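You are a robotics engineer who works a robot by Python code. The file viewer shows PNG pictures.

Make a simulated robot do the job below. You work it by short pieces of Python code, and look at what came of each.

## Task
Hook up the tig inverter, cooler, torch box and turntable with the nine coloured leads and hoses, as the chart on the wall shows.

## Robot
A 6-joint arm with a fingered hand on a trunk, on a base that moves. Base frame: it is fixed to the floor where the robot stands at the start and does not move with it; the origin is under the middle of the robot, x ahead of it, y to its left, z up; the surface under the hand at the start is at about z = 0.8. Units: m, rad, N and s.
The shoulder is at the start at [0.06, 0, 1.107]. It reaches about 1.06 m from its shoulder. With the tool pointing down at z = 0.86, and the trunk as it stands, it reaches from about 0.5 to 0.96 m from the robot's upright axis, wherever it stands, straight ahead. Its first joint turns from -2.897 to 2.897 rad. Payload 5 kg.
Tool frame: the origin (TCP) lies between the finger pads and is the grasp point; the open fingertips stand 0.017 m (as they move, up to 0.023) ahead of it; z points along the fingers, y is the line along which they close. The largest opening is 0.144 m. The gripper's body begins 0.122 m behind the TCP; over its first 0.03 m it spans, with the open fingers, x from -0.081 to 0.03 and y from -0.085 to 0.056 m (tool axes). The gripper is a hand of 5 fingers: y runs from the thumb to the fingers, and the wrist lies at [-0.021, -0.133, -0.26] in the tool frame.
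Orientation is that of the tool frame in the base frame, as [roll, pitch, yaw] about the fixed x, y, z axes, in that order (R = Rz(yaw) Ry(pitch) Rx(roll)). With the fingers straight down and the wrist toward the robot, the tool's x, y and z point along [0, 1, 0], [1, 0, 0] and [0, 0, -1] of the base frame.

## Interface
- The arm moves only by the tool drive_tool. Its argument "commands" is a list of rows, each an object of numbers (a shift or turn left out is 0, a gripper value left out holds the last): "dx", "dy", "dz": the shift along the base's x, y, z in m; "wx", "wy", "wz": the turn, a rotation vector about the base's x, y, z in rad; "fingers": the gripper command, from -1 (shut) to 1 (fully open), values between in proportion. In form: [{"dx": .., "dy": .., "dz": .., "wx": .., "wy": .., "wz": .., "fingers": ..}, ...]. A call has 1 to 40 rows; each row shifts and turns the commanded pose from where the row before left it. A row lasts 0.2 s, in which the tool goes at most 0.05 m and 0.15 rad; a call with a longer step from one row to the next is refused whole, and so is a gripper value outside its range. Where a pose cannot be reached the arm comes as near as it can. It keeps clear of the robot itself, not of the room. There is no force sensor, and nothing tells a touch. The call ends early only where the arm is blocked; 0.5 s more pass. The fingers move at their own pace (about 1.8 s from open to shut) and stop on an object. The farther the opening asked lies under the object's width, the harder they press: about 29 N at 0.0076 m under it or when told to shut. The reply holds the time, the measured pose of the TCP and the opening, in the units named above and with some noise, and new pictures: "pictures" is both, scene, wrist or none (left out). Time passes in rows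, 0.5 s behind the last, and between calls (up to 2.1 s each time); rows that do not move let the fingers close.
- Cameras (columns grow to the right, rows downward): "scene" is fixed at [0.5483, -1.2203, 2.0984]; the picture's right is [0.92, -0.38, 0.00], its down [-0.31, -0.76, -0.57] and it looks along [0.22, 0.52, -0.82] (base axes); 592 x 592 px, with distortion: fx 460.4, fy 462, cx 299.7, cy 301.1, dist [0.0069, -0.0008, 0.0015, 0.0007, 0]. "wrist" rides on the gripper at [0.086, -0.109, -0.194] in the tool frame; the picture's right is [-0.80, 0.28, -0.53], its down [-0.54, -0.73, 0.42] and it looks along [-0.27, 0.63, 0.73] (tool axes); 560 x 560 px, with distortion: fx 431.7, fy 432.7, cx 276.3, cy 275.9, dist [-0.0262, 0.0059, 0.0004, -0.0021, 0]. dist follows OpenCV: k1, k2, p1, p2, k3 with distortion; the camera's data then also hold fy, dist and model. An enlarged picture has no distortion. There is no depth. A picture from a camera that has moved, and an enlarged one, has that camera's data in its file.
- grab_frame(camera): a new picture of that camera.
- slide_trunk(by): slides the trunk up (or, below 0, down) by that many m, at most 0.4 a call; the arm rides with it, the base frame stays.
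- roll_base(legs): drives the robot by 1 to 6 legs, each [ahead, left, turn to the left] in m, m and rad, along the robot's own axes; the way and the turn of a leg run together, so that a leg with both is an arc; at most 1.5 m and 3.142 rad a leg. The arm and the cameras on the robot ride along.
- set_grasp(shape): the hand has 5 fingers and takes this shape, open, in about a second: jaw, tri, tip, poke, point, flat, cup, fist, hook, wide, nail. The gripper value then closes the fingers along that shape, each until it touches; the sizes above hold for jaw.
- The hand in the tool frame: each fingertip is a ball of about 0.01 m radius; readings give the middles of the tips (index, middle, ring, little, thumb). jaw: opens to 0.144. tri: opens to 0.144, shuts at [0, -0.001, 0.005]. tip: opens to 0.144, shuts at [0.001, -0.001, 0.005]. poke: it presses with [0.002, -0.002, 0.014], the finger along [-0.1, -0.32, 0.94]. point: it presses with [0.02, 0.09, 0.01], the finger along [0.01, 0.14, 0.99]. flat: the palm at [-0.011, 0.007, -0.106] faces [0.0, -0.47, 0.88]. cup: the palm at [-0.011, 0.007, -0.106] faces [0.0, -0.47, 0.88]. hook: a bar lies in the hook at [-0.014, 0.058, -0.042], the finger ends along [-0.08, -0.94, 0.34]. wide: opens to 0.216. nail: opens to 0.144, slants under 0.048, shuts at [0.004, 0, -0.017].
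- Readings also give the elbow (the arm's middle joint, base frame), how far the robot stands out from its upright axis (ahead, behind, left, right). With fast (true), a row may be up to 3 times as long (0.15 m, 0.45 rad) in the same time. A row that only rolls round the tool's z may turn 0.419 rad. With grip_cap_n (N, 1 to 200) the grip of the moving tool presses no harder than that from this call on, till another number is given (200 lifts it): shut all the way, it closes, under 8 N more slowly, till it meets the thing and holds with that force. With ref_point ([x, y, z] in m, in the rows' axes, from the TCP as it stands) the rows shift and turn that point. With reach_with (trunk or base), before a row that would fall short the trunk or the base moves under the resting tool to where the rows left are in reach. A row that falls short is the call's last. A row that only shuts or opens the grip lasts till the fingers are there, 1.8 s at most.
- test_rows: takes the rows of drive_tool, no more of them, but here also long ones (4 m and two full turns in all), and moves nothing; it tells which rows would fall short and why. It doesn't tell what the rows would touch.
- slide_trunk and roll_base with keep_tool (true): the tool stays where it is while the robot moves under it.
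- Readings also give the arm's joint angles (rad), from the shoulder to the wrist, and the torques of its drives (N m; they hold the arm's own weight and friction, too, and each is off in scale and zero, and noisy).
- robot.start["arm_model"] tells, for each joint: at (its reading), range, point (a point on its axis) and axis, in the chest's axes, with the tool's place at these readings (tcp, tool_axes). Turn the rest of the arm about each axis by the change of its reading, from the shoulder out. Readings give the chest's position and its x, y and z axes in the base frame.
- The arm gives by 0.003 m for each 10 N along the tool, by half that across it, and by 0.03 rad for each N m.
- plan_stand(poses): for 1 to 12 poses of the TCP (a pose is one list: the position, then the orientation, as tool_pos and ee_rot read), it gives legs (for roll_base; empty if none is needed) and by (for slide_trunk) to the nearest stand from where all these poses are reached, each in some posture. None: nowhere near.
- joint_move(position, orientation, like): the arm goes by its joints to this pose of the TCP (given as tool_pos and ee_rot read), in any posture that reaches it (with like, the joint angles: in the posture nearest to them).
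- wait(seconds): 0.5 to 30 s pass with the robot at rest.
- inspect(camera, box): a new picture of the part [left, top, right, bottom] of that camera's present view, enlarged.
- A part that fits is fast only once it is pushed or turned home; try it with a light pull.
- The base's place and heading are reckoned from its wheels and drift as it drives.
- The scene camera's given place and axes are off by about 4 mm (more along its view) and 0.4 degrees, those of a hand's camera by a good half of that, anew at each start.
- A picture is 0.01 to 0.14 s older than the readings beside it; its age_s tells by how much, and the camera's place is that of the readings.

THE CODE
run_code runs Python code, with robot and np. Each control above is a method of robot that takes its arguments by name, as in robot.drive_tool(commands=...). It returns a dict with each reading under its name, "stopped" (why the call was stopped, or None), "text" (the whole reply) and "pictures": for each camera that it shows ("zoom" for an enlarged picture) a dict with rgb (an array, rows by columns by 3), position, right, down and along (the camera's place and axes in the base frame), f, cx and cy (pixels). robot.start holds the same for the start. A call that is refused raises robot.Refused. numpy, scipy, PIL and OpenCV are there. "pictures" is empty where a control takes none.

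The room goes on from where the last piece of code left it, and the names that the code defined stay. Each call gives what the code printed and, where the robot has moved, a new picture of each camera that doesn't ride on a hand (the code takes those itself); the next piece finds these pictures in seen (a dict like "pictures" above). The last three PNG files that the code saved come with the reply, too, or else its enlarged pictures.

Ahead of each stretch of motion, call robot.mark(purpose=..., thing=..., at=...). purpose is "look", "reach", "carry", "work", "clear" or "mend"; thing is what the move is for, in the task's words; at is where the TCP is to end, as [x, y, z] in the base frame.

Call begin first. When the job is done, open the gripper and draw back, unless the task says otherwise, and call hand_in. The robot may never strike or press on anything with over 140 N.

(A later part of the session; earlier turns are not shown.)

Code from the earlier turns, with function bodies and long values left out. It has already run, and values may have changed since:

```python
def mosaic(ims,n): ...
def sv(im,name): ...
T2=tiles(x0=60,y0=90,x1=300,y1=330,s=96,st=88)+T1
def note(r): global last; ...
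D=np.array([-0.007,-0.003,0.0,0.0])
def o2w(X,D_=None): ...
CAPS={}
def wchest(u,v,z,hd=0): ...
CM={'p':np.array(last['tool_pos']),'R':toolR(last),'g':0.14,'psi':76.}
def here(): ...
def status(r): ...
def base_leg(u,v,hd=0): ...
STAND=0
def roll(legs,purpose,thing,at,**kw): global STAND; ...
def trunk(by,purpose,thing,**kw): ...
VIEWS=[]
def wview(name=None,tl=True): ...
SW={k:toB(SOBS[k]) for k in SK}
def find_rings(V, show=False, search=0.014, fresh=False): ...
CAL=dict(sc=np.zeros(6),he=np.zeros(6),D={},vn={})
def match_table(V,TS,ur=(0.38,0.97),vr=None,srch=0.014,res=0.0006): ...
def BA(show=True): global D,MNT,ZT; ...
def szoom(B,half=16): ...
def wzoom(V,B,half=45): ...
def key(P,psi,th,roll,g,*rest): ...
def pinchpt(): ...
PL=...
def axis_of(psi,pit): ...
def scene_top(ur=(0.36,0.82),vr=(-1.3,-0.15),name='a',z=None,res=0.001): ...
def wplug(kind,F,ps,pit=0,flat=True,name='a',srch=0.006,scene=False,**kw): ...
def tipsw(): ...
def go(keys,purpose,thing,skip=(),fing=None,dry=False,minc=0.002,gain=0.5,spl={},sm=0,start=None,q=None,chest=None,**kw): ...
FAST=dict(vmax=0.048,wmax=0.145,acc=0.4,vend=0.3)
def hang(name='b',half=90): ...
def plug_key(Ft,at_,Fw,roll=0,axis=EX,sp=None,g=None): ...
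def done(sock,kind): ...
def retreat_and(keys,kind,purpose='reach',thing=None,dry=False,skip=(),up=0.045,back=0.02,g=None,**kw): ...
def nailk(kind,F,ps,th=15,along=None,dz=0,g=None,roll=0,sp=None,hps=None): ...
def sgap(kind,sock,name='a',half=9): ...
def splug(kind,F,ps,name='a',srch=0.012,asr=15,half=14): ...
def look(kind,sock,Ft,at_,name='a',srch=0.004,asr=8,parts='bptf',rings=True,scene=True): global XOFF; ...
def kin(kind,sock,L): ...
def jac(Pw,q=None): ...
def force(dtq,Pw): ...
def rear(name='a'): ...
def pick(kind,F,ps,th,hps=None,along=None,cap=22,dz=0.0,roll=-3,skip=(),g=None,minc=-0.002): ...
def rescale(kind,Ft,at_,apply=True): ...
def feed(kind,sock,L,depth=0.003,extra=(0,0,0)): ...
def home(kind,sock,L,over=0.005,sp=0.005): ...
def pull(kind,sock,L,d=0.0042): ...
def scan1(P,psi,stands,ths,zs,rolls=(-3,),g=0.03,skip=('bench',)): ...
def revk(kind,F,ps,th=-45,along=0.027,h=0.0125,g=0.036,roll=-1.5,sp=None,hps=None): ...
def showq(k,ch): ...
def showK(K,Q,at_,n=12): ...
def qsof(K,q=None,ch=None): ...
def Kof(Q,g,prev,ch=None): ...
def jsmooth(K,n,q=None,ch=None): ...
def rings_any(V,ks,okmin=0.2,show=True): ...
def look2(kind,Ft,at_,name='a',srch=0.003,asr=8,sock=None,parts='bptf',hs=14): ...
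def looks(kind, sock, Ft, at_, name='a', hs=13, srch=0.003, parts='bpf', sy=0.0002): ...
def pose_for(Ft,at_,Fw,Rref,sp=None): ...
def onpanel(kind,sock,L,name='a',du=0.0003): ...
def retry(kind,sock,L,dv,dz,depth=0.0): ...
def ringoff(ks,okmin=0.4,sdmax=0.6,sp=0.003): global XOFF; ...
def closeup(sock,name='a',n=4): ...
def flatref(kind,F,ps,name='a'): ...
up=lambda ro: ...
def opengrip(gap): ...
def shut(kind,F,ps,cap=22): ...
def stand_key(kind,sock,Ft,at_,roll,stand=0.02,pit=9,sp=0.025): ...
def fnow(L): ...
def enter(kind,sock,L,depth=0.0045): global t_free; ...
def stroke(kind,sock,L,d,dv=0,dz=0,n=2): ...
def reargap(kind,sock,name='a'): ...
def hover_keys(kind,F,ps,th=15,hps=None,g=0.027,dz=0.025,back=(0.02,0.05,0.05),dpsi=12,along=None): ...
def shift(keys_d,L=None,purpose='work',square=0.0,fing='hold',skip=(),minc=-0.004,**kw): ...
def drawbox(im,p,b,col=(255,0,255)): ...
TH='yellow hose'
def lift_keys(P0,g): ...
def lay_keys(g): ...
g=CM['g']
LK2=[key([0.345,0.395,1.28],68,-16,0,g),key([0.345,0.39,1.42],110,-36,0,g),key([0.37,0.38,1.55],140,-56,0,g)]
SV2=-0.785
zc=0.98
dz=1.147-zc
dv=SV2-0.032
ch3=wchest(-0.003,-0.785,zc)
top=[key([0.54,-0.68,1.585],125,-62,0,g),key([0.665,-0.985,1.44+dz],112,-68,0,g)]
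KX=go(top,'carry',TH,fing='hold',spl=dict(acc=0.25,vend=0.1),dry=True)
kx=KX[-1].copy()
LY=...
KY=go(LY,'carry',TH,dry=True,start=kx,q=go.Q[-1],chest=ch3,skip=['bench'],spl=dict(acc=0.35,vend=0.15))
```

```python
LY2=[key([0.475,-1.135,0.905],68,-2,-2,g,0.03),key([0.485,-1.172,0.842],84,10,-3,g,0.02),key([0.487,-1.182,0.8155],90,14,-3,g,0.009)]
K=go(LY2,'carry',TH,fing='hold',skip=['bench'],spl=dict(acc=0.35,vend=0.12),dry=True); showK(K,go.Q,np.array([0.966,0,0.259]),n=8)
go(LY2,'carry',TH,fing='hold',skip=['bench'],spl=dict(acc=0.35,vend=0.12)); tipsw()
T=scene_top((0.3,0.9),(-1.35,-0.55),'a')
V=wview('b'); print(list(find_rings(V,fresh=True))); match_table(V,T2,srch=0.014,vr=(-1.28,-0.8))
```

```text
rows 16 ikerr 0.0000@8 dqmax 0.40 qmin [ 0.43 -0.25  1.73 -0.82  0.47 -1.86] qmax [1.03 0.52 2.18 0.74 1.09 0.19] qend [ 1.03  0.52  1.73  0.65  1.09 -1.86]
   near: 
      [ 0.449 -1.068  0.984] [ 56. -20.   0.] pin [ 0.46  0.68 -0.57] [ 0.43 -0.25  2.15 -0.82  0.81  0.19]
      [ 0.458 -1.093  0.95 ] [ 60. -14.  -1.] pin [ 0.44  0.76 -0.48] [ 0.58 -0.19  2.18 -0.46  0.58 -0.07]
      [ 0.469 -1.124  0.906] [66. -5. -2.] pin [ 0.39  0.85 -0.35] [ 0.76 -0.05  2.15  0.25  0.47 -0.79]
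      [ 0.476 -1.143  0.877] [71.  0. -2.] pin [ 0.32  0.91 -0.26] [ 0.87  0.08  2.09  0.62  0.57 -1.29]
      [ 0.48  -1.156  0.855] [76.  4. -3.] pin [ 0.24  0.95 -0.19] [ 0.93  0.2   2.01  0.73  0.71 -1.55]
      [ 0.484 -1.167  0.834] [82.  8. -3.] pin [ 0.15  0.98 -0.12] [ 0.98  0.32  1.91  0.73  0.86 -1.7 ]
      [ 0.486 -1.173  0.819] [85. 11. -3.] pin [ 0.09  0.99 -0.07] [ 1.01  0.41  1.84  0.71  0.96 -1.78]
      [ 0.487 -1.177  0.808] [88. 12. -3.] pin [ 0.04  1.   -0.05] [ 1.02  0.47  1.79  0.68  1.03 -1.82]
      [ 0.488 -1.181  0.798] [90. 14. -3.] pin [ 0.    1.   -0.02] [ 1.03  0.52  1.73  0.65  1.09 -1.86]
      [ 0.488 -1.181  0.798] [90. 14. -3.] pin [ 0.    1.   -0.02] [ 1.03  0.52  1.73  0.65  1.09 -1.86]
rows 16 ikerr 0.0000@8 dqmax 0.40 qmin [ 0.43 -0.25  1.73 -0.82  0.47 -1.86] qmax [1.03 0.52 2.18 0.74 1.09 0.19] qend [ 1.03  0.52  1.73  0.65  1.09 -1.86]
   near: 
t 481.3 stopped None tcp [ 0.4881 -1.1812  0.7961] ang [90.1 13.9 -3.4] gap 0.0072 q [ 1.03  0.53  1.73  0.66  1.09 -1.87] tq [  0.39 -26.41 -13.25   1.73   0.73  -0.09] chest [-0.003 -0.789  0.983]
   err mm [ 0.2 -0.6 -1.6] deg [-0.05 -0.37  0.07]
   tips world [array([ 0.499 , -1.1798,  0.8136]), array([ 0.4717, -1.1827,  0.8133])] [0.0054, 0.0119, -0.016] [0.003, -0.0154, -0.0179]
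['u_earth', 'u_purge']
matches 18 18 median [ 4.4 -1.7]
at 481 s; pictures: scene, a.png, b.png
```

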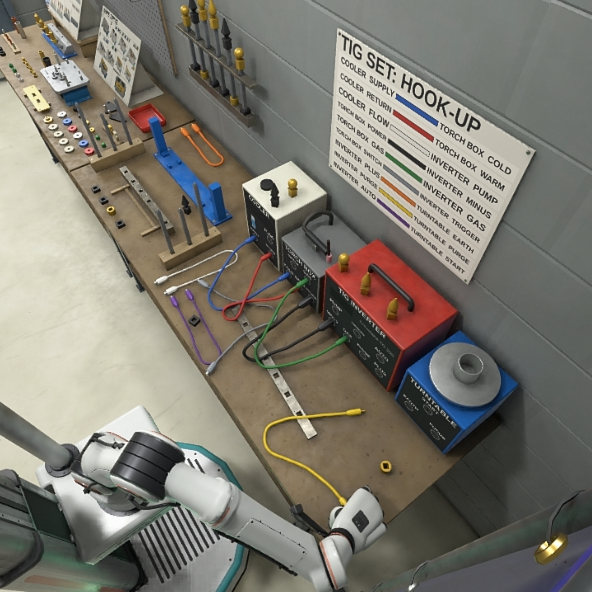

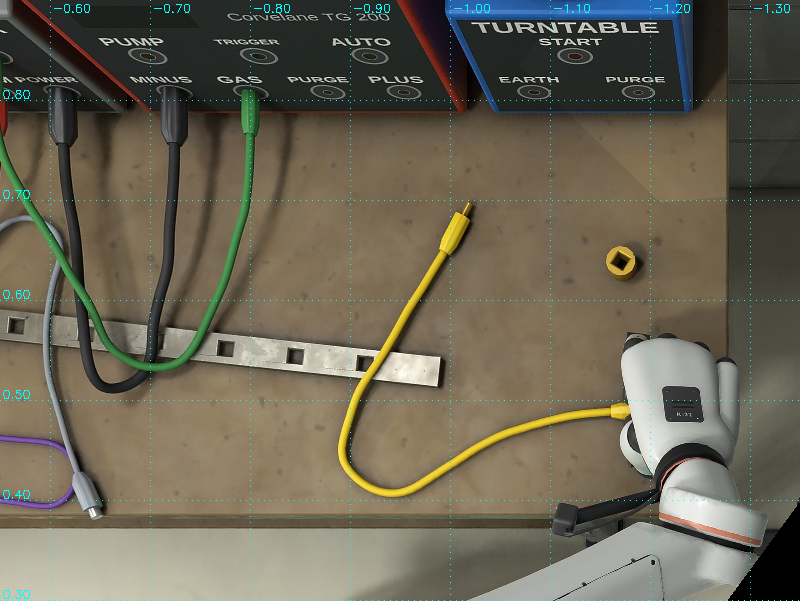

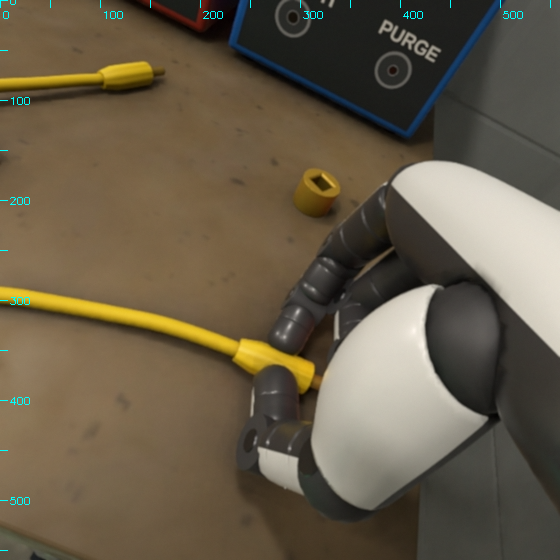

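```python
BA(); XOFF=np.zeros(6); status(last)
F,ps=splug('hose',[0.682,-1.012],-30,'a'); g=0.027
P0=pinchpt(); opengrip(g)
kh=nailk('hose',F,ps,th=15,along=0.0195,dz=0.028,roll=-3,g=g,sp=0.02)
keys=[key(P0+[0.003,0.004,0.04],86,13,-3,g,0.03),key([0.56,-1.12,0.895],35,10,-3,g),key([0.635,-1.02,0.875],-15,14,-3,g),kh]
K=go(keys,'reach',TH,skip=['bench'],spl=FAST,dry=True); showK(K,go.Q,np.array([1,0,0]),n=8)
go(keys,'reach',TH,skip=['bench'],spl=FAST); tipsw()
V=wview('b'); print(list(find_rings(V,fresh=True))); match_table(V,T2,srch=0.008,vr=(-1.28,-0.8)); BA()
o=wplug('hose',F,ps,name='a',srch=0.005); VIEWS.pop()
```

```text
rms 0.48 views 16 scene [ 13.3   8.1 -10.9   0.5   2.5   0.5] 
he [ 0.8  2.4  0.8  1.4 -3.4  1. ] +- [0.7 0.5 1.2 0.7 0.5 1.2] D [-11.   -9.8   0.    0.7] rows 0.8593 0.9342 ZT 0.7997 +- 0.0013 span 0.8838
t 481.3 stopped None tcp [ 0.4904 -1.1838  0.7961] ang [90.2 13.9 -3.4] gap 0.0072 q [ 1.03  0.53  1.73  0.66  1.09 -1.87] tq [  0.39 -26.41 -13.25   1.73   0.73  -0.09] chest [-0.001 -0.792  0.983]
plug face [ 0.6829 -1.0134  0.808 ] psi -27.1 pitch -0.0 n [64] inl 1.00 sd mm [0.1  0.07 0.2 ] [0.2 0.2]
t 483.8 stopped None tcp [ 0.4918 -1.1827  0.7949] ang [90.2 13.9 -3.4] gap 0.0291 q [ 1.03  0.53  1.74  0.66  1.08 -1.87] tq [ -0.28 -27.39 -13.96   2.01   1.21  -0.05] chest [-0.001 -0.792  0.983]
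   err mm [ 1.4  1.1 -1.2] deg [-0.03 -0.18  0.04]
rows 18 ikerr 0.0000@3 dqmax 0.86 qmin [ 0.07  0.12  1.55 -1.21  0.25 -1.87] qmax [1.03 0.6  2.09 0.81 1.43 2.03] qend [ 0.07  0.6   1.55 -1.21  1.43  2.03]
   near: inv 0.009(cam@18)
      [ 0.491 -1.183  0.796] [90. 14. -3.] pin [-0.02  0.97  0.24] [ 1.03  0.53  1.74  0.66  1.08 -1.87]
      [ 0.497 -1.177  0.838] [84. 13. -3.] pin [0.1  0.97 0.22] [ 1.    0.4   1.81  0.68  1.   -1.71]
      [ 0.518 -1.158  0.851] [68. 12. -3.] pin [0.36 0.91 0.21] [ 0.91  0.26  1.96  0.81  0.68 -1.39]
      [ 0.54  -1.139  0.864] [51. 11. -3.] pin [0.61 0.77 0.19] [ 0.76  0.16  2.06  0.67  0.35 -0.77]
      [ 0.562 -1.115  0.87 ] [35. 11. -3.] pin [0.8  0.57 0.19] [ 0.58  0.12  2.09 -0.51  0.27  0.77]
      [ 0.586 -1.087  0.87 ] [18. 11. -3.] pin [0.93 0.31 0.2 ] [ 0.4   0.16  2.04 -1.08  0.57  1.51]
      [ 0.611 -1.054  0.864] [ 2. 13. -3.] pin [0.97 0.04 0.22] [ 0.24  0.26  1.94 -1.19  0.91  1.78]
      [ 0.634 -1.025  0.856] [-13.  14.  -3.] pin [ 0.95 -0.21  0.24] [ 0.13  0.39  1.78 -1.21  1.2   1.92]
      [ 0.65  -1.015  0.841] [-20.  14.  -3.] pin [ 0.91 -0.33  0.25] [ 0.09  0.49  1.67 -1.21  1.32  1.98]
      [ 0.667 -1.006  0.821] [-27.  15.  -3.] pin [ 0.87 -0.43  0.26] [ 0.07  0.6   1.55 -1.21  1.43  2.03]
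      [ 0.667 -1.006  0.821] [-27.  15.  -3.] pin [ 0.87 -0.43  0.26] [ 0.07  0.6   1.55 -1.21  1.43  2.03]
rows 18 ikerr 0.0000@3 dqmax 0.86 qmin [ 0.07  0.12  1.55 -1.21  0.25 -1.87] qmax [1.03 0.6  2.09 0.81 1.43 2.03] qend [ 0.07  0.6   1.55 -1.21  1.43  2.03]
   near: inv 0.009(cam@18)
t 489.1 stopped None tcp [ 0.6661 -1.0042  0.8214] ang [-27.2  14.7  -2.8] gap 0.0291 q [ 0.07  0.6   1.54 -1.2   1.43  2.02] tq [  0.11 -27.89 -14.48  -2.11   0.08  -0.05] chest [-0.    -0.79   0.983]
   err mm [-0.5  1.9  0. ] deg [ 0.29  0.14 -0.09]
   tips world [array([ 0.6539, -1.0249,  0.8392]), array([ 0.6769, -0.9795,  0.8374])] [0.0029, 0.0248, -0.0164] [0.0028, -0.0261, -0.0172]
['u_earth']
matches 27 25 median [ 1.3 -1.1]
rms 0.47 views 17 scene [ 13.3   8.1 -10.4   0.6   2.6   0.5] 
he [ 1.2  2.   0.2  1.4 -3.4  0.6] +- [0.6 0.4 1.1 0.7 0.5 1.1] D [-12.7  -9.9   0.    1.5] rows 0.8599 0.9348 ZT 0.8002 +- 0.0012 span 0.8837
plug face [ 0.683  -1.0126  0.808 ] psi -27.8 pitch -0.0 n [53] inl 0.94 sd mm [0.07 0.1  0.2 ] [0.1 0.2]
   in tool: face [ 0.0137 -0.0008  0.0174] axis [0.967 0.009 0.255] pinch pt [-0.0079 -0.001   0.0301] along 0.0193 tool [ 0.6671 -1.0046  0.8214]
at 489 s; pictures: scene, b.png, a.png
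```

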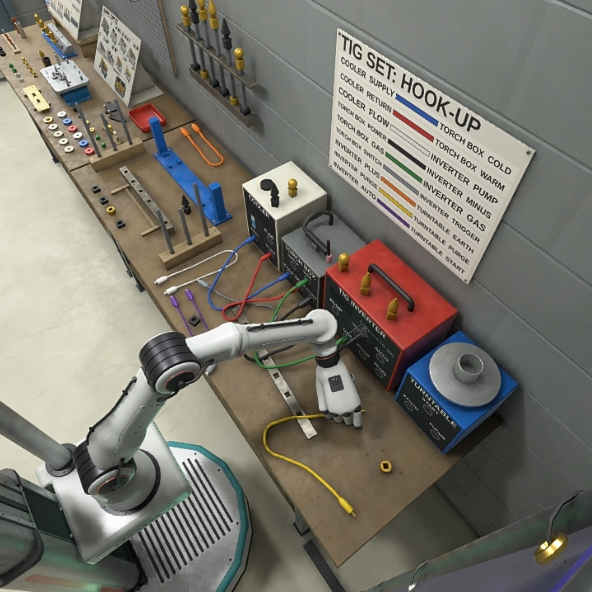

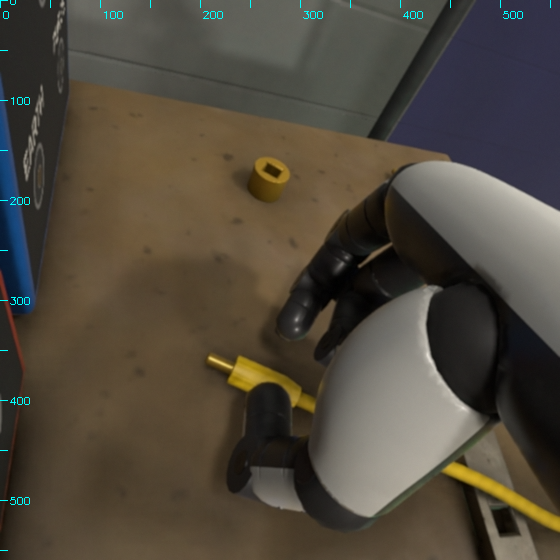

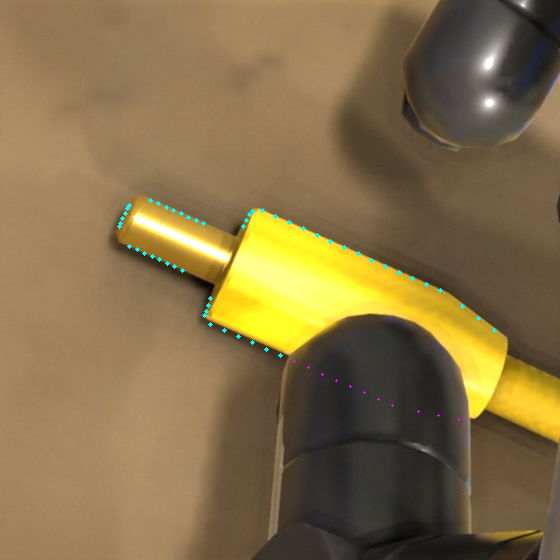

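```python
F,ps=o[0],o[1]
Ft,at_=pick('hose',F,ps,15,along=0.0195,dz=0.003)
SOCK='i_purge'; RO=23; g=CM['g']; P=pinchpt()
via=[key(P+[0.002,0.006,0.028],-24,16,0,g,0.022),key([0.695,-0.935,0.862],-9,21,15,g)]
go(via+[stand_key('hose',SOCK,Ft,at_,RO,pit=10)],'carry',TH,fing='hold',skip=['bench'],spl=dict(acc=0.35,vend=0.15)); tipsw()
L=look('hose',SOCK,Ft,at_,asr=12)
```

```text
rows 4 ikerr 0.0000@0 dqmax 0.01 qmin [ 0.07  0.6   1.55 -1.21  1.4   2.02] qmax [ 0.07  0.64  1.56 -1.21  1.43  2.08] qend [ 0.07  0.64  1.56 -1.21  1.4   2.08]
   near: inv 0.008(cam@0)
t 490.2 stopped None tcp [ 0.667  -1.0051  0.7959] ang [-27.9  15.1  -2.9] gap 0.0291 q [ 0.07  0.63  1.56 -1.21  1.4   2.08] tq [ -0.5  -29.41 -13.78  -2.29   0.14  -0.05] chest [ 0.001 -0.79   0.983]
   err mm [ 1.   1.3 -0.4] deg [ 0.06 -0.2  -0.09]
   tips world [array([ 0.6545, -1.0256,  0.8137]), array([ 0.678 , -0.9804,  0.8119])] [0.0029, 0.0248, -0.0164] [0.0028, -0.0261, -0.0172]
   touch [ 0.6 -0.6 -1.4]
t 491.5 stopped None tcp [ 0.6671 -1.005   0.7964] ang [-27.9  15.1  -2.9] gap 0.0092 q [ 0.07  0.63  1.56 -1.21  1.4   2.08] tq [  0.02 -28.39 -13.82  -2.25   0.14   0.06] chest [ 0.001 -0.79   0.983]
   tips [0.0051, 0.013, -0.0161] [0.0032, -0.0166, -0.0185]
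   tips world [array([ 0.6621, -1.0161,  0.8139]), array([ 0.6738, -0.9887,  0.8142])] [0.0051, 0.013, -0.0161] [0.0032, -0.0166, -0.0185]
plug face [ 0.6853 -1.0111  0.8081] psi -25.2 pitch -0.1 n [47] inl 0.89 sd mm [0.08 0.11 0.19] [0.2 0.2]
   in tool: face [ 0.021  -0.0023 -0.0062] axis [ 0.965 -0.046  0.259] pinch pt [-0.0017 -0.0014  0.0061] along 0.0204 tool [ 0.6674 -1.005   0.7967]
rows 9 ikerr 0.0000@5 dqmax 0.13 qmin [ 0.07  0.4   1.56 -1.21  0.76  1.69] qmax [ 0.13  0.64  1.74 -0.56  1.4   2.08] qend [ 0.13  0.41  1.71 -0.56  0.76  1.69]
   near: inv 0.009(cam@0)
t 494.1 stopped None tcp [ 0.7332 -0.8941  0.8473] ang [ 1.3 24.7 23.1] gap 0.0081 q [ 0.13  0.41  1.71 -0.56  0.77  1.68] tq [  0.31 -27.13 -15.89  -0.78  -1.36  -0.02] chest [ 0.001 -0.79   0.983]
   err mm [ 0.4 -1.4  1.4] deg [-0.03  0.03 -0.13]
   tips world [array([ 0.7315, -0.9126,  0.8576]), array([ 0.7282, -0.886 ,  0.8705])] [0.0051, 0.013, -0.0161] [0.0032, -0.0166, -0.0185]
   rings ['i_purge', 'i_plus', 'i_trigger', 'i_auto', 'u_earth'] shift [-0.3  0.4  0.7] res 0.6
plug face [ 0.7494 -0.8965  0.8609] psi -1.8 pitch 7.6 n [49, 33] inl 0.91 sd mm [0.05 0.03 0.15] [0.1 0.5]
   tip-socket mm [-19.7  -1.1   3.1] face gap 35.6 | in tool [ 0.0208 -0.0021 -0.0059] [ 0.959 -0.002  0.283] th 16.4 e 6.2 along 20.3 | tool-cmd [0.  0.1 0.5]
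at 494 s; pictures: scene, b.png, a.png
```

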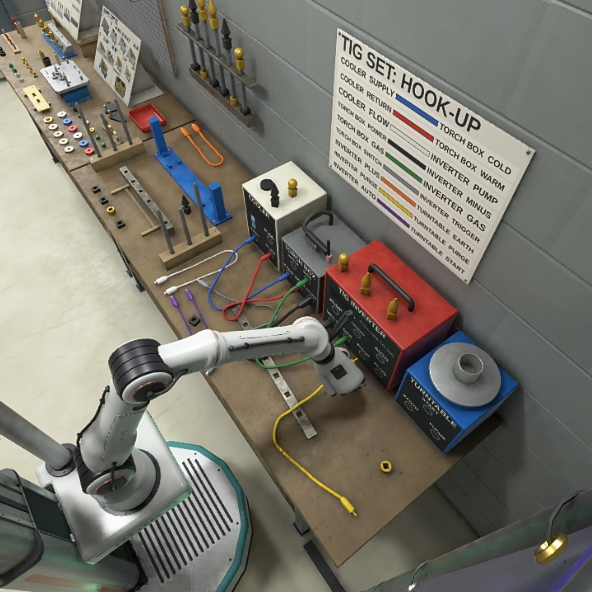

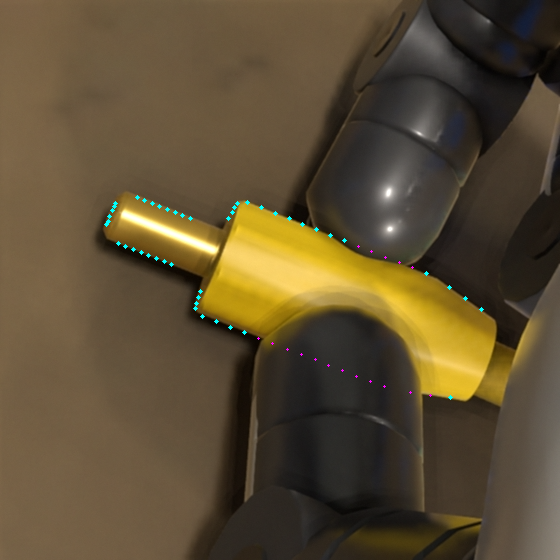

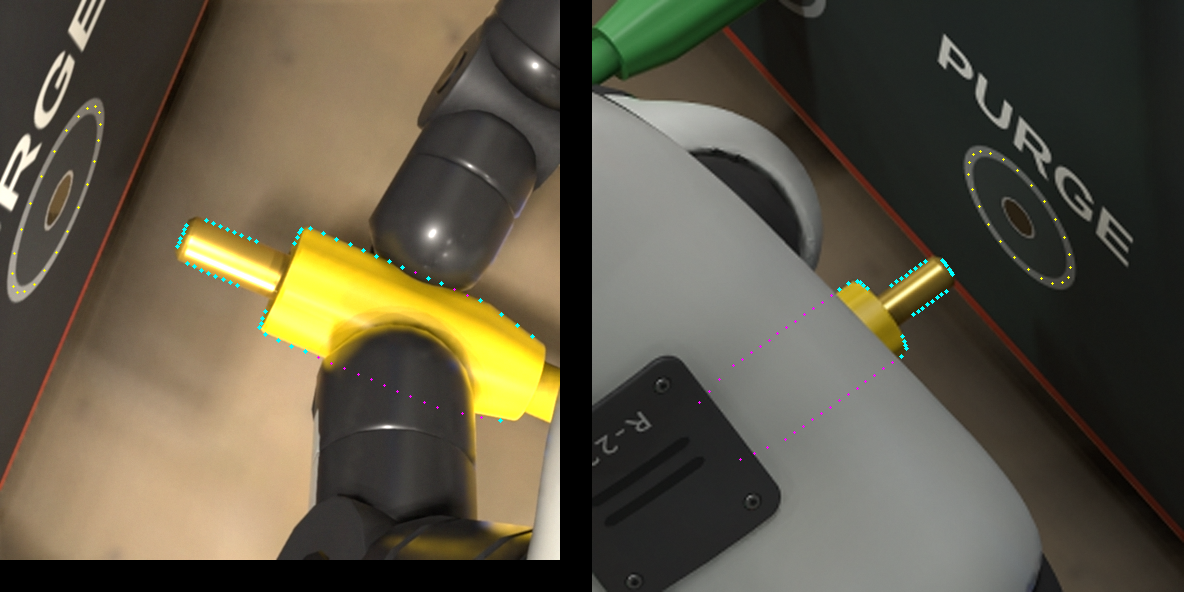

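```python
AXT=axis_of(0,np.radians(0.5))
def seat(kind,L,over=0.010,d=0.006):
    L,ok=enter(kind,SOCK,L)
    if ok:
        L=stroke(kind,SOCK,L,SW[SOCK][0]-L['F'][0]+over); L=pull(kind,SOCK,L,d=d)
    return L,ok
L,ok=seat('hose',L)
```

```text
rows 4 ikerr 0.0000@0 dqmax 0.08 qmin [ 0.12  0.41  1.51 -0.57  0.77  1.49] qmax [ 0.13  0.52  1.71 -0.56  1.01  1.68] qend [ 0.12  0.52  1.51 -0.57  1.01  1.49]
   near: inv 0.009(cam@4), P_i_gas 0.026(tIP@4)
t 495.4 stopped None tcp [ 0.748  -0.8928  0.8476] ang [ 0.  17.1 22.9] gap 0.008 q [ 0.12  0.52  1.51 -0.57  1.    1.5 ] tq [  0.01 -29.23 -16.05  -0.85  -1.07  -0.02] chest [ 0.001 -0.79   0.983]
   err mm [ 0.1  0.5 -0. ] deg [-0.29 -0.07 -0.05]
   by kinematics: tip-socket [-3.1  0.8 -0.7] gap 19.1 axis [-0.   0.7]
rows 3 ikerr 0.0000@3 dqmax 0.01 qmin [ 0.12  0.52  1.47 -0.57  1.    1.48] qmax [ 0.12  0.54  1.51 -0.57  1.02  1.49] qend [ 0.12  0.54  1.47 -0.57  1.02  1.48]
   near: inv 0.008(cam@3), P_i_gas 0.026(tIP@0)
t 496.3 stopped None tcp [ 0.755  -0.8936  0.8484] ang [-0.  17.1 22.9] gap 0.0081 q [ 0.12  0.54  1.48 -0.57  1.01  1.49] tq [ -0.42 -29.9  -17.49  -0.99  -1.37   0.09] chest [ 0.001 -0.79   0.983]
   err mm [-0.5  0.5  0.1] deg [-0.24 -0.13 -0.09]
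   force [-1.2  0.2 -1.2]
   by kinematics: tip-socket [ 3.7 -0.4  0.4] gap 12.2 axis [-0.   0.7]
   entered True
rows 0 ikerr 0.0000@0 dqmax 0.00 qmin [ 0.12  0.6   1.38 -0.57  1.06  1.46] qmax [ 0.12  0.6   1.38 -0.57  1.06  1.46] qend [ 0.12  0.6   1.38 -0.57  1.06  1.46]
   near: inv -0.002(ttip@0)
t 497.0 stopped None tcp [ 0.7713 -0.8933  0.8477] ang [-0.3 17.  23.1] gap 0.0074 q [ 0.12  0.59  1.4  -0.57  1.05  1.47] tq [ -1.23 -30.5  -23.06  -1.13  -4.93   0.65] chest [-0.    -0.79   0.983]
   err mm [-6.4  0.8 -0.6] deg [-0.05  0.02 -0.27]
   tips world [array([ 0.7714, -0.9119,  0.8581]), array([ 0.767 , -0.8849,  0.8699])] [0.0051, 0.013, -0.0161] [0.0009, -0.0165, -0.0176]
   force [-19.3   1.8   1.4]
   by kinematics: tip-socket [19.5 -0.2 -0.1] gap -3.5 axis [-0.3  0.5]
rows 3 ikerr 0.0000@0 dqmax 0.02 qmin [ 0.12  0.57  1.37 -0.57  1.04  1.46] qmax [ 0.12  0.61  1.43 -0.57  1.06  1.47] qend [ 0.12  0.57  1.43 -0.57  1.04  1.47]
   near: inv -0.002(ttip@0), F3 0.018(cam@0), F4 0.021(cam@0), P_i_gas 0.026(tIP@0)
t 497.9 stopped None tcp [ 0.7689 -0.8934  0.8482] ang [ 0.1 17.5 22.9] gap 0.0061 q [ 0.12  0.57  1.43 -0.57  1.03  1.48] tq [  0.46 -27.61 -13.53  -0.9    0.43  -0.45] chest [ 0.002 -0.791  0.983]
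   err mm [ 3.6  0.7 -0.1] deg [-0.22 -0.42 -0.08]
   force [ 7.2 -0.6  0.3]
   by kinematics: tip-socket [17.  -0.1  1.1] gap -1.1 axis [-0.1  0.9]
at 498 s; pictures: scene
```

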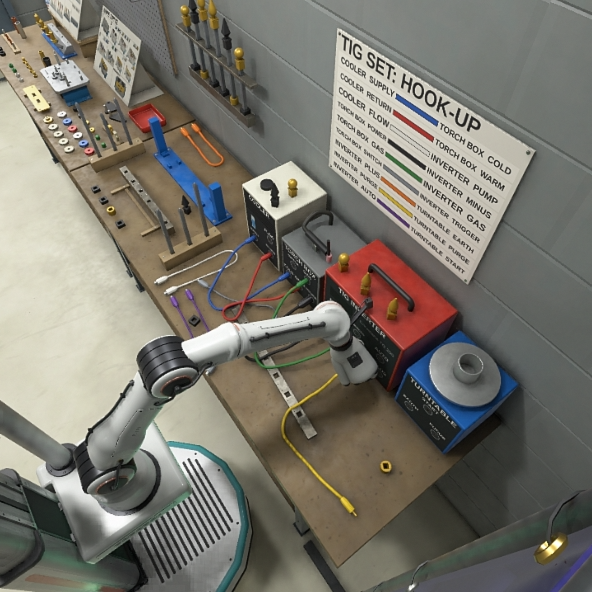

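```python
done('i_purge','hose')
F,ps=splug('hose',[0.485,-1.198],-90,'a')
keys=[key([0.66,-0.96,0.91],-22,15,12,0.027)]+hover_keys('hose',F,ps,along=0.0195,back=(0.04,0.05,0.045),dpsi=18,dz=0.028)
retreat_and(keys,'hose',up=0.03,back=0.025,g=0.027,**FAST); tipsw()
sgap('hose','i_purge','b')
o=wplug('hose',F,ps,name='a',srch=0.004); VIEWS.pop()
```

```text
plug face [ 0.494  -1.2026  0.8086] psi -86.6 pitch -0.0 n [64] inl 1.00 sd mm [0.06 0.07 0.2 ] [0.1 0.2]
rows 17 ikerr 0.0000@3 dqmax 0.13 qmin [ 0.11  0.37  1.35 -1.2   1.04  1.46] qmax [ 0.48  0.72  1.65 -0.57  1.96  2.17] qend [ 0.48  0.72  1.35 -1.17  1.96  2.17]
   near: inv 0.007(ttip@0), F3 0.022(cam@0), P_i_gas 0.024(tIP@0), F4 0.026(cam@0)
t 499.0 stopped None tcp [ 0.7692 -0.8925  0.8475] ang [-0.  17.2 23. ] gap 0.0259 q [ 0.12  0.57  1.42 -0.57  1.04  1.48] tq [  0.21 -29.99 -16.05  -1.08  -1.07   0.01] chest [ 0.    -0.791  0.982]
   err mm [ 0.3  0.8 -0.7] deg [-0.14 -0.2  -0.12]
rows 17 ikerr 0.0000@3 dqmax 0.13 qmin [ 0.11  0.38  1.34 -1.2   1.04  1.46] qmax [ 0.48  0.73  1.64 -0.57  1.97  2.16] qend [ 0.48  0.73  1.34 -1.18  1.97  2.16]
   near: inv 0.007(ttip@0), F3 0.021(cam@0), P_i_gas 0.024(tIP@0), F4 0.026(cam@0)
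t 503.4 stopped None tcp [ 0.4928 -1.1844  0.8225] ang [-86.4  15.   -3.1] gap 0.0283 q [ 0.48  0.73  1.34 -1.18  1.97  2.16] tq [ -0.01 -29.19 -13.61  -1.86   0.45   0.08] chest [ 0.001 -0.791  0.982]
   err mm [0.8 0.4 0.5] deg [0.01 0.13 0.22]
   tips world [array([ 0.4705, -1.1853,  0.8404]), array([ 0.5201, -1.1809,  0.8396])] [0.0038, 0.0233, -0.0162] [0.0031, -0.0265, -0.0184]
   scene gap i_purge 0.4 mm
plug face [ 0.4949 -1.2028  0.8085] psi -87.2 pitch 0.0 n [53] inl 1.00 sd mm [0.11 0.04 0.2 ] [0.1 0.2]
   in tool: face [ 0.0149 -0.0019  0.0178] axis [0.966 0.014 0.259] pinch pt [-0.008  -0.0022  0.0301] along 0.0206 tool [ 0.4926 -1.184   0.822 ]
at 503 s; pictures: scene, b.png, a.png
```

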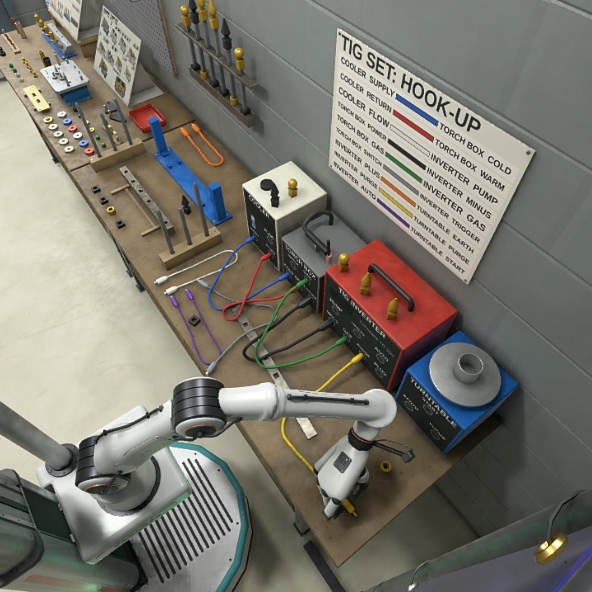

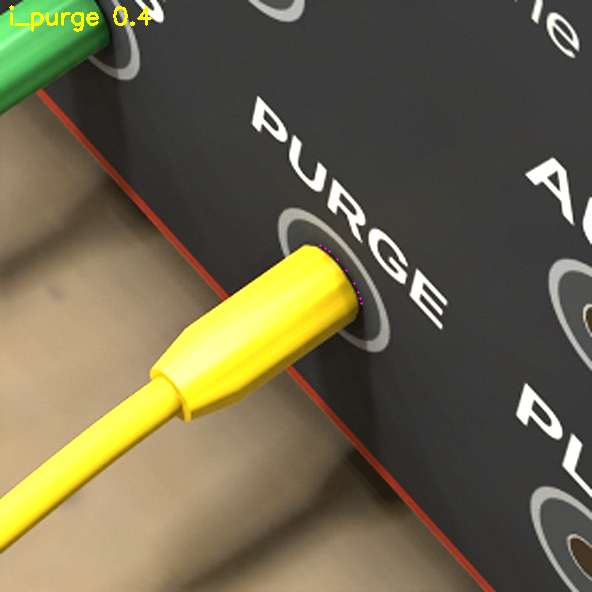

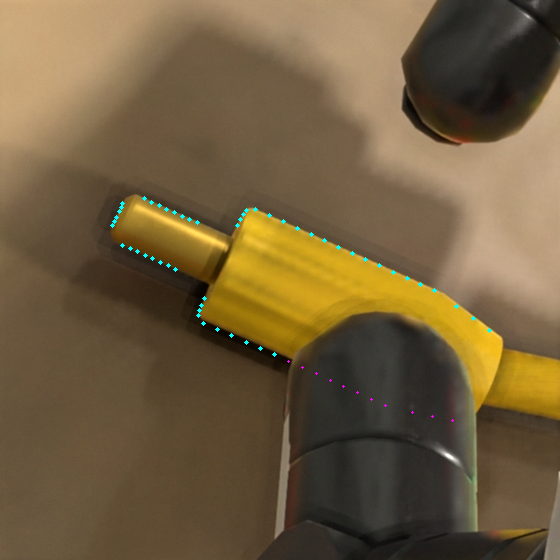

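```python
F,ps=o[0],o[1]
Ft,at_=pick('hose',F,ps,15,along=0.0195,dz=0.003)
SOCK='u_purge'; RO=10; g=CM['g']; P=pinchpt()
via=[key(P+[0.004,0.003,0.035],-83,15,-2,g,0.025),key([0.57,-1.16,0.90],-48,17,2,g),key([0.675,-1.175,0.90],-14,22,8,g)]
go(via+[stand_key('hose',SOCK,Ft,at_,RO,pit=10)],'carry',TH,fing='hold',skip=['bench'],spl=dict(acc=0.35,vend=0.15,wmax=0.145)); tipsw()
L=look('hose',SOCK,Ft,at_,asr=12)
```

```text
rows 4 ikerr 0.0000@0 dqmax 0.01 qmin [ 0.47  0.72  1.34 -1.18  1.92  2.17] qmax [ 0.48  0.76  1.35 -1.15  1.97  2.22] qend [ 0.48  0.76  1.35 -1.15  1.92  2.22]
   near: 
t 504.5 stopped None tcp [ 0.4916 -1.184   0.7964] ang [-87.   14.9  -3.1] gap 0.0283 q [ 0.48  0.76  1.35 -1.15  1.92  2.21] tq [ -0.04 -30.96 -12.62  -1.67   0.44   0.01] chest [ 0.001 -0.791  0.982]
   err mm [-0.   1.1 -0.5] deg [0.07 0.14 0.1 ]
   tips world [array([ 0.4692, -1.1847,  0.8143]), array([ 0.5189, -1.1809,  0.8135])] [0.0038, 0.0233, -0.0162] [0.0031, -0.0265, -0.0184]
   touch [ 0.1 -0.6 -0.3]
t 506.2 stopped None tcp [ 0.4916 -1.184   0.7969] ang [-86.9  14.9  -3.1] gap 0.009 q [ 0.48  0.76  1.35 -1.15  1.92  2.21] tq [  0.09 -30.15 -13.08  -1.74   0.52   0.05] chest [ 0.001 -0.791  0.982]
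   tips [0.0052, 0.0125, -0.0161] [0.0034, -0.0174, -0.0184]
   tips world [array([ 0.4801, -1.1855,  0.8145]), array([ 0.5099, -1.1816,  0.8146])] [0.0052, 0.0125, -0.0161] [0.0034, -0.0174, -0.0184]
plug face [ 0.4959 -1.2032  0.8084] psi -83.9 pitch 0.1 n [51] inl 0.96 sd mm [0.12 0.05 0.19] [0.2 0.2]
   in tool: face [ 0.0209 -0.0028 -0.0069] axis [ 0.966 -0.052  0.254] pinch pt [-0.0016 -0.0018  0.0056] along 0.0201 tool [ 0.4914 -1.185   0.7964]
rows 14 ikerr 0.0000@12 dqmax 0.14 qmin [ 0.38  0.46  1.35 -1.17  0.7   1.39] qmax [ 0.51  0.76  1.58 -0.64  1.92  2.22] qend [ 0.51  0.64  1.39 -0.64  0.7   1.39]
   near: 
t 509.7 stopped None tcp [ 0.7335 -1.1933  0.8463] ang [-1.5 24.  10.5] gap 0.0087 q [ 0.51  0.64  1.39 -0.64  0.71  1.39] tq [ -0.07 -32.28 -16.94  -1.15  -1.67   0.03] chest [ 0.001 -0.791  0.982]
   err mm [ 0.4 -0.2  1.4] deg [ 0.17  0.31 -0.22]
   tips world [array([ 0.7313, -1.2086,  0.8606]), array([ 0.7295, -1.1794,  0.8674])] [0.0052, 0.0125, -0.0161] [0.0034, -0.0174, -0.0184]
   rings ['u_purge', 'u_start'] shift [-1.2  1.3 -0.6] res 0.1
plug face [ 0.748  -1.1922  0.8605] psi -0.2 pitch 11.6 n [51, 31] inl 0.89 sd mm [0.05 0.05 0.15] [0.2 0.5]
   tip-socket mm [-21.4   1.    3.8] face gap 37.0 | in tool [ 0.021  -0.0032 -0.0077] [ 0.973 -0.058  0.223] th 12.9 e 5.7 along 19.9 | tool-cmd [-1.3  1.  -1.1]
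at 510 s; pictures: scene, b.png, a.png
```

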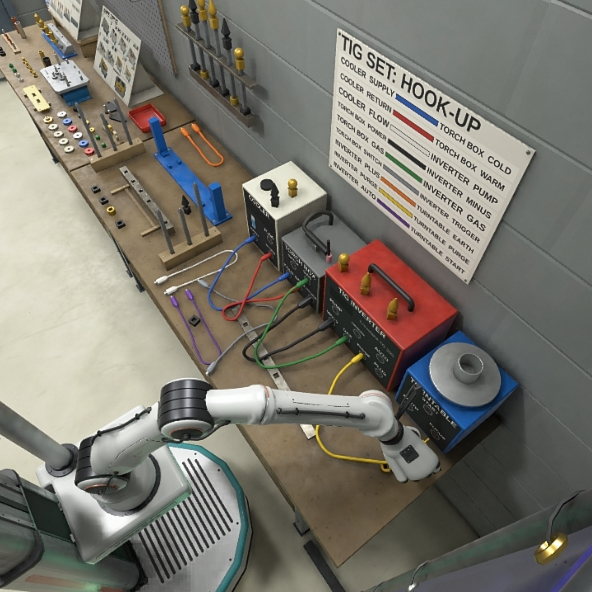

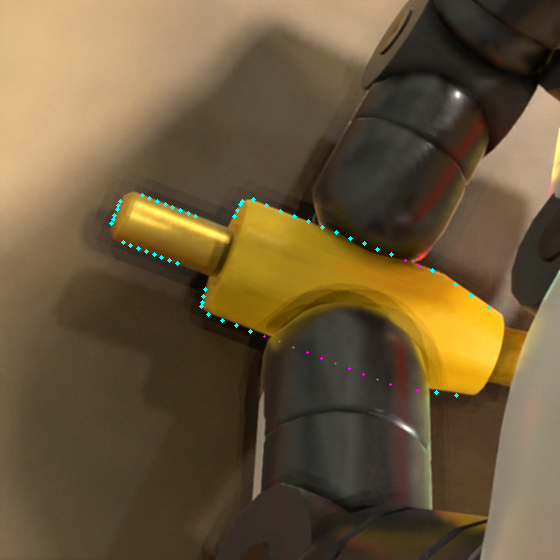

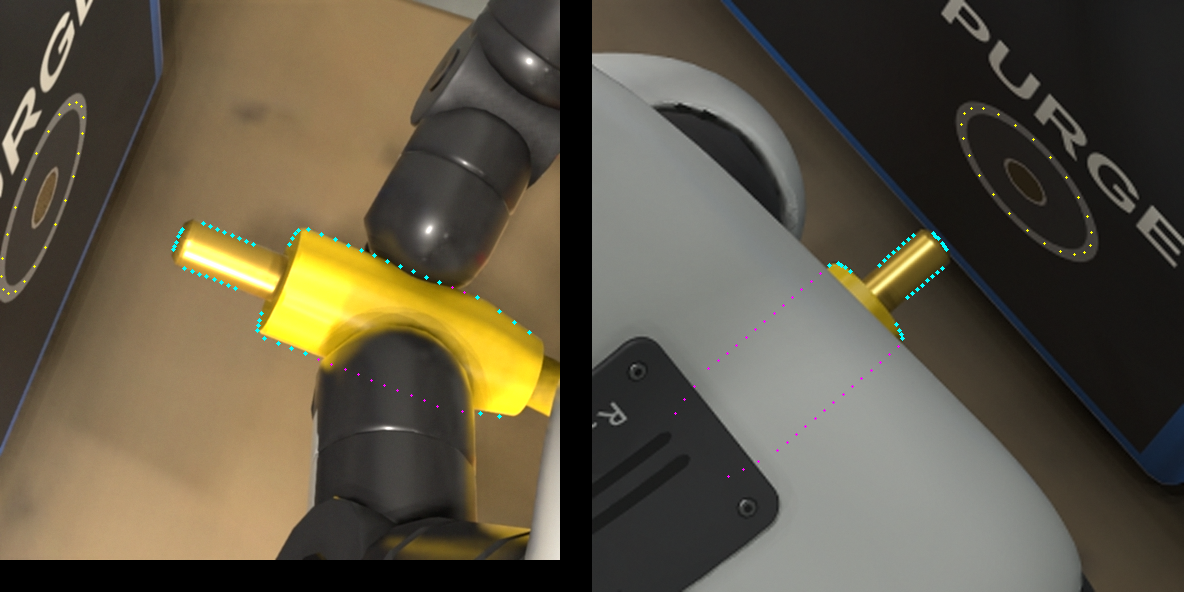

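```python
L,ok=seat('hose',L)
a=szoom([0.638,-1.171,0.81],14); sv(np.array(a['rgb']),'a')
```

```text
rows 6 ikerr 0.0000@4 dqmax 0.08 qmin [ 0.46  0.64  1.06 -0.74  0.71  1.15] qmax [ 0.51  0.81  1.39 -0.64  1.11  1.39] qend [ 0.46  0.81  1.06 -0.74  1.11  1.15]
   near: turn 0.024(cam@6)
t 511.5 stopped None tcp [ 0.7485 -1.1927  0.8475] ang [-3.3 13.1 10.4] gap 0.0081 q [ 0.47  0.81  1.06 -0.74  1.1   1.15] tq [  0.42 -35.4  -17.07  -1.28  -1.41   0.03] chest [ 0.001 -0.791  0.982]
   err mm [-0.1  1.6 -0.8] deg [ 0.35 -0.19 -0.14]
   by kinematics: tip-socket [-2.9  1.6 -0.3] gap 18.9 axis [0.  0.8]
rows 3 ikerr 0.0000@1 dqmax 0.02 qmin [ 0.46  0.81  1.01 -0.75  1.11  1.14] qmax [ 0.47  0.83  1.06 -0.74  1.13  1.15] qend [ 0.46  0.83  1.01 -0.75  1.13  1.14]
   near: turn 0.018(ttip@3), pipe 0.028(cam@3)
t 512.4 stopped None tcp [ 0.7518 -1.1968  0.8461] ang [-3.4 13.3 10.4] gap 0.0084 q [ 0.47  0.83  1.03 -0.74  1.12  1.14] tq [ -3.91 -35.95 -19.85  -0.51  -3.2    0.39] chest [ 0.002 -0.792  0.982]
   err mm [-4.2 -0.9 -2.5] deg [ 0.34 -0.36 -0.31]
   force [-10.5   0.2   0.7]
   by kinematics: tip-socket [ 0.1 -1.1 -1.1] gap 15.8 axis [-0.2  0.9]
   entered False
at 512 s; pictures: scene, a.png
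```

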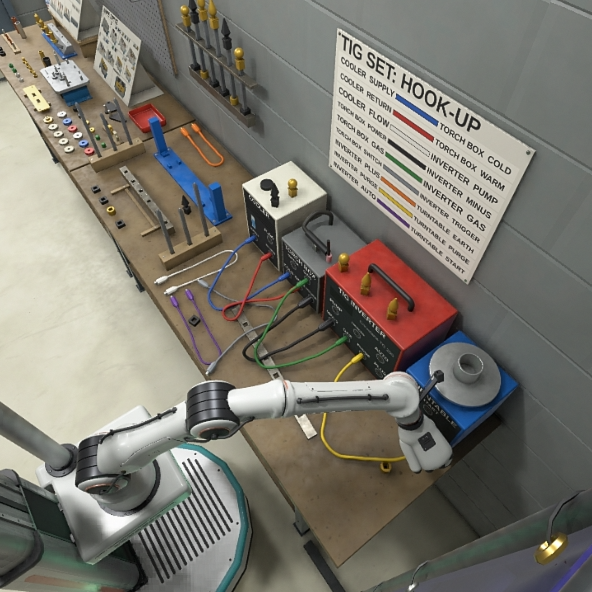

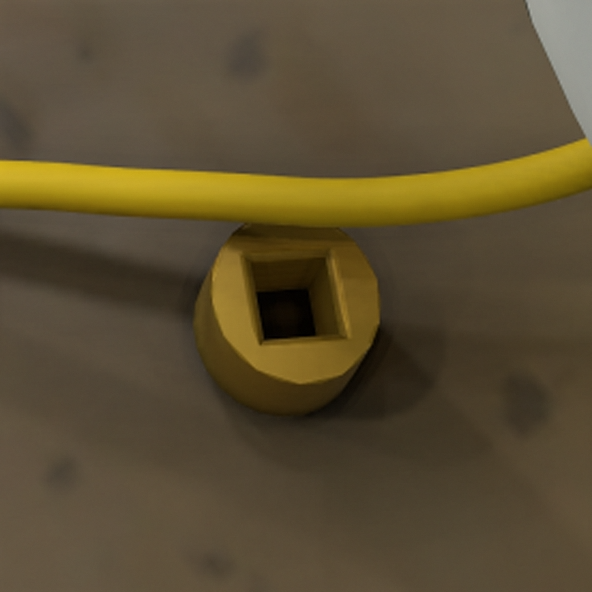

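```python
V=wview(tl=False); i=len(VIEWS)-1; CAL['vn'][i]=XOFF; S=SW[SOCK]
a=wzoom(V,S-[0.01,0,0],70); b=szoom(S-[0.006,0,0],9); VIEWS.pop(); CAL['vn'].pop(i,None)
sv(mosaic([a['rgb'],b['rgb']],2),'a'); print(XOFF)
```

```text
[-0.0015  0.001  -0.0006 -0.0004 -0.0005  0.0005]
at 512 s; pictures: a.png
```

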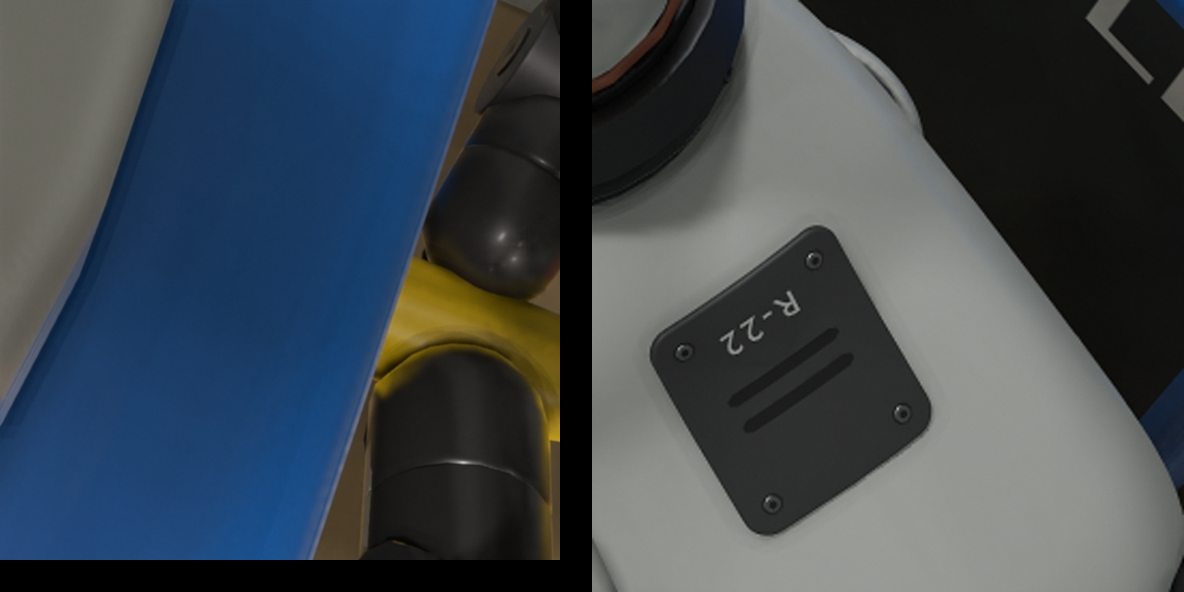

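```python
lag=here()[0]-o2w(last['tool_pos'])[0]; k=np.array(here()); k1=list(k); k1[0]-=lag+0.004
a=axis_of(0,np.radians(11)); k2=plug_key(L['Ft'],L['at'],SW[SOCK]+[-0.007,0,0.0005]-PL['hose']['Lp']*a,RO,axis=a,sp=0.01); k2[:3]=np.array(k2[:3])-[-0.0013,0.0015,-0.001]
go([k1+[0.006],k2],'mend',TH,fing='hold',gain=0,minc=-0.004,spl=dict(acc=0.3,vend=0.1)); tipsw()
L=look('hose',SOCK,L['Ft'],L['at'],asr=8); print(XOFF)
```

```text
rows 8 ikerr 0.0000@2 dqmax 0.05 qmin [ 0.46  0.69  1.02 -0.75  0.75  1.14] qmax [ 0.5   0.83  1.32 -0.65  1.13  1.36] qend [ 0.5   0.69  1.32 -0.65  0.75  1.36]
   near: turn 0.018(ttip@0), pipe 0.028(cam@0)
t 514.4 stopped None tcp [ 0.7461 -1.1945  0.8421] ang [-1.5 23.6 10.4] gap 0.0084 q [ 0.5   0.69  1.32 -0.65  0.75  1.37] tq [ -0.14 -33.03 -17.44  -1.01  -1.5   -0.1 ] chest [ 0.001 -0.792  0.981]
   err mm [-1.4  0.3 -0.5] deg [ 0.01 -0.11 -0.11]
   tips world [array([ 0.744 , -1.2098,  0.8564]), array([ 0.7435, -1.1813,  0.8634])] [0.0052, 0.0125, -0.0161] [0.0048, -0.0167, -0.0182]
   rings ['u_purge', 'u_start'] shift [-0.4 -0.2 -0.3] res 0.1
plug face [ 0.7627 -1.1964  0.8577] psi -5.7 pitch 11.8 n [49, 28] inl 0.95 sd mm [0.05 0.05 0.15] [0.2 0.5]
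   tip-socket mm [-6.7 -4.6  1. ] face gap 22.3 | in tool [ 0.022  -0.0011 -0.0075] [0.98  0.035 0.196] th 11.3 e 6.2 along 20.5 | tool-cmd [-1.8  0.6 -0.6]
[-0.0004 -0.0003 -0.0003  0.0004  0.      0.0001]
at 514 s; pictures: scene, a.png
```

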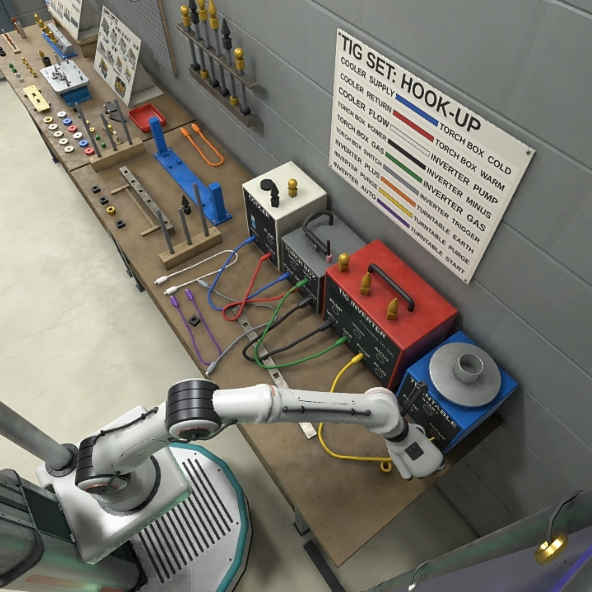

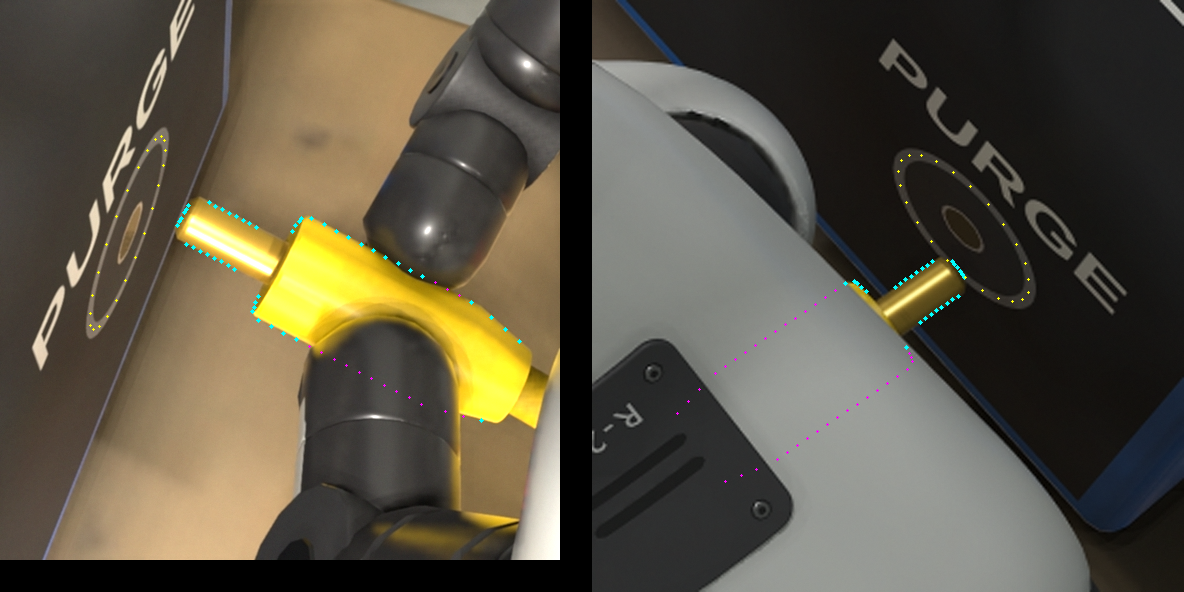

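```python
AXT=axis_of(np.radians(-2.5),np.radians(8)); e=SW[SOCK]-L['tip']
shift([([e[0]-0.0035,e[1],e[2]-0.0004],0.004)],L,square=1.0,purpose='mend',fing=-1,grip_cap_n=29); tipsw()
L=look('hose',SOCK,L['Ft'],L['at'],asr=6,srch=0.002); print(XOFF)
```

```text
rows 8 ikerr 0.0000@8 dqmax 0.02 qmin [ 0.49  0.69  1.24 -0.64  0.76  1.23] qmax [ 0.5   0.72  1.31 -0.64  0.85  1.36] qend [ 0.49  0.72  1.24 -0.64  0.85  1.23]
   near: turn 0.027(itip@8)
t 516.2 stopped None tcp [ 0.7483 -1.191   0.8419] ang [ 1.3 19.6 10.3] gap 0.0055 q [ 0.49  0.72  1.24 -0.63  0.84  1.23] tq [  0.16 -33.77 -16.9   -0.99  -1.69  -0.1 ] chest [ 0.001 -0.792  0.981]
   err mm [-1.1  1.1 -1.5] deg [0.15 0.08 0.23]
   tips world [array([ 0.7468, -1.2058,  0.8547]), array([ 0.7454, -1.1776,  0.8612])] [0.0034, 0.0122, -0.015] [0.0031, -0.0167, -0.0165]
plug face [ 0.7667 -1.1927  0.8522] psi -3.9 pitch 10.6 n [43, 9] inl 0.88 sd mm [0.08 0.11 0.31] [0.4 1. ]
   tip-socket mm [-2.6 -0.4 -4.8] face gap 18.3 | in tool [ 0.0211  0.     -0.0043] [0.988 0.056 0.142] th 8.2 e 10.5 along 19.8 | tool-cmd [-1.1  0.9 -2.2]
[-0.0004 -0.0003 -0.0003  0.0004  0.      0.0001]
at 516 s; pictures: scene, a.png
```

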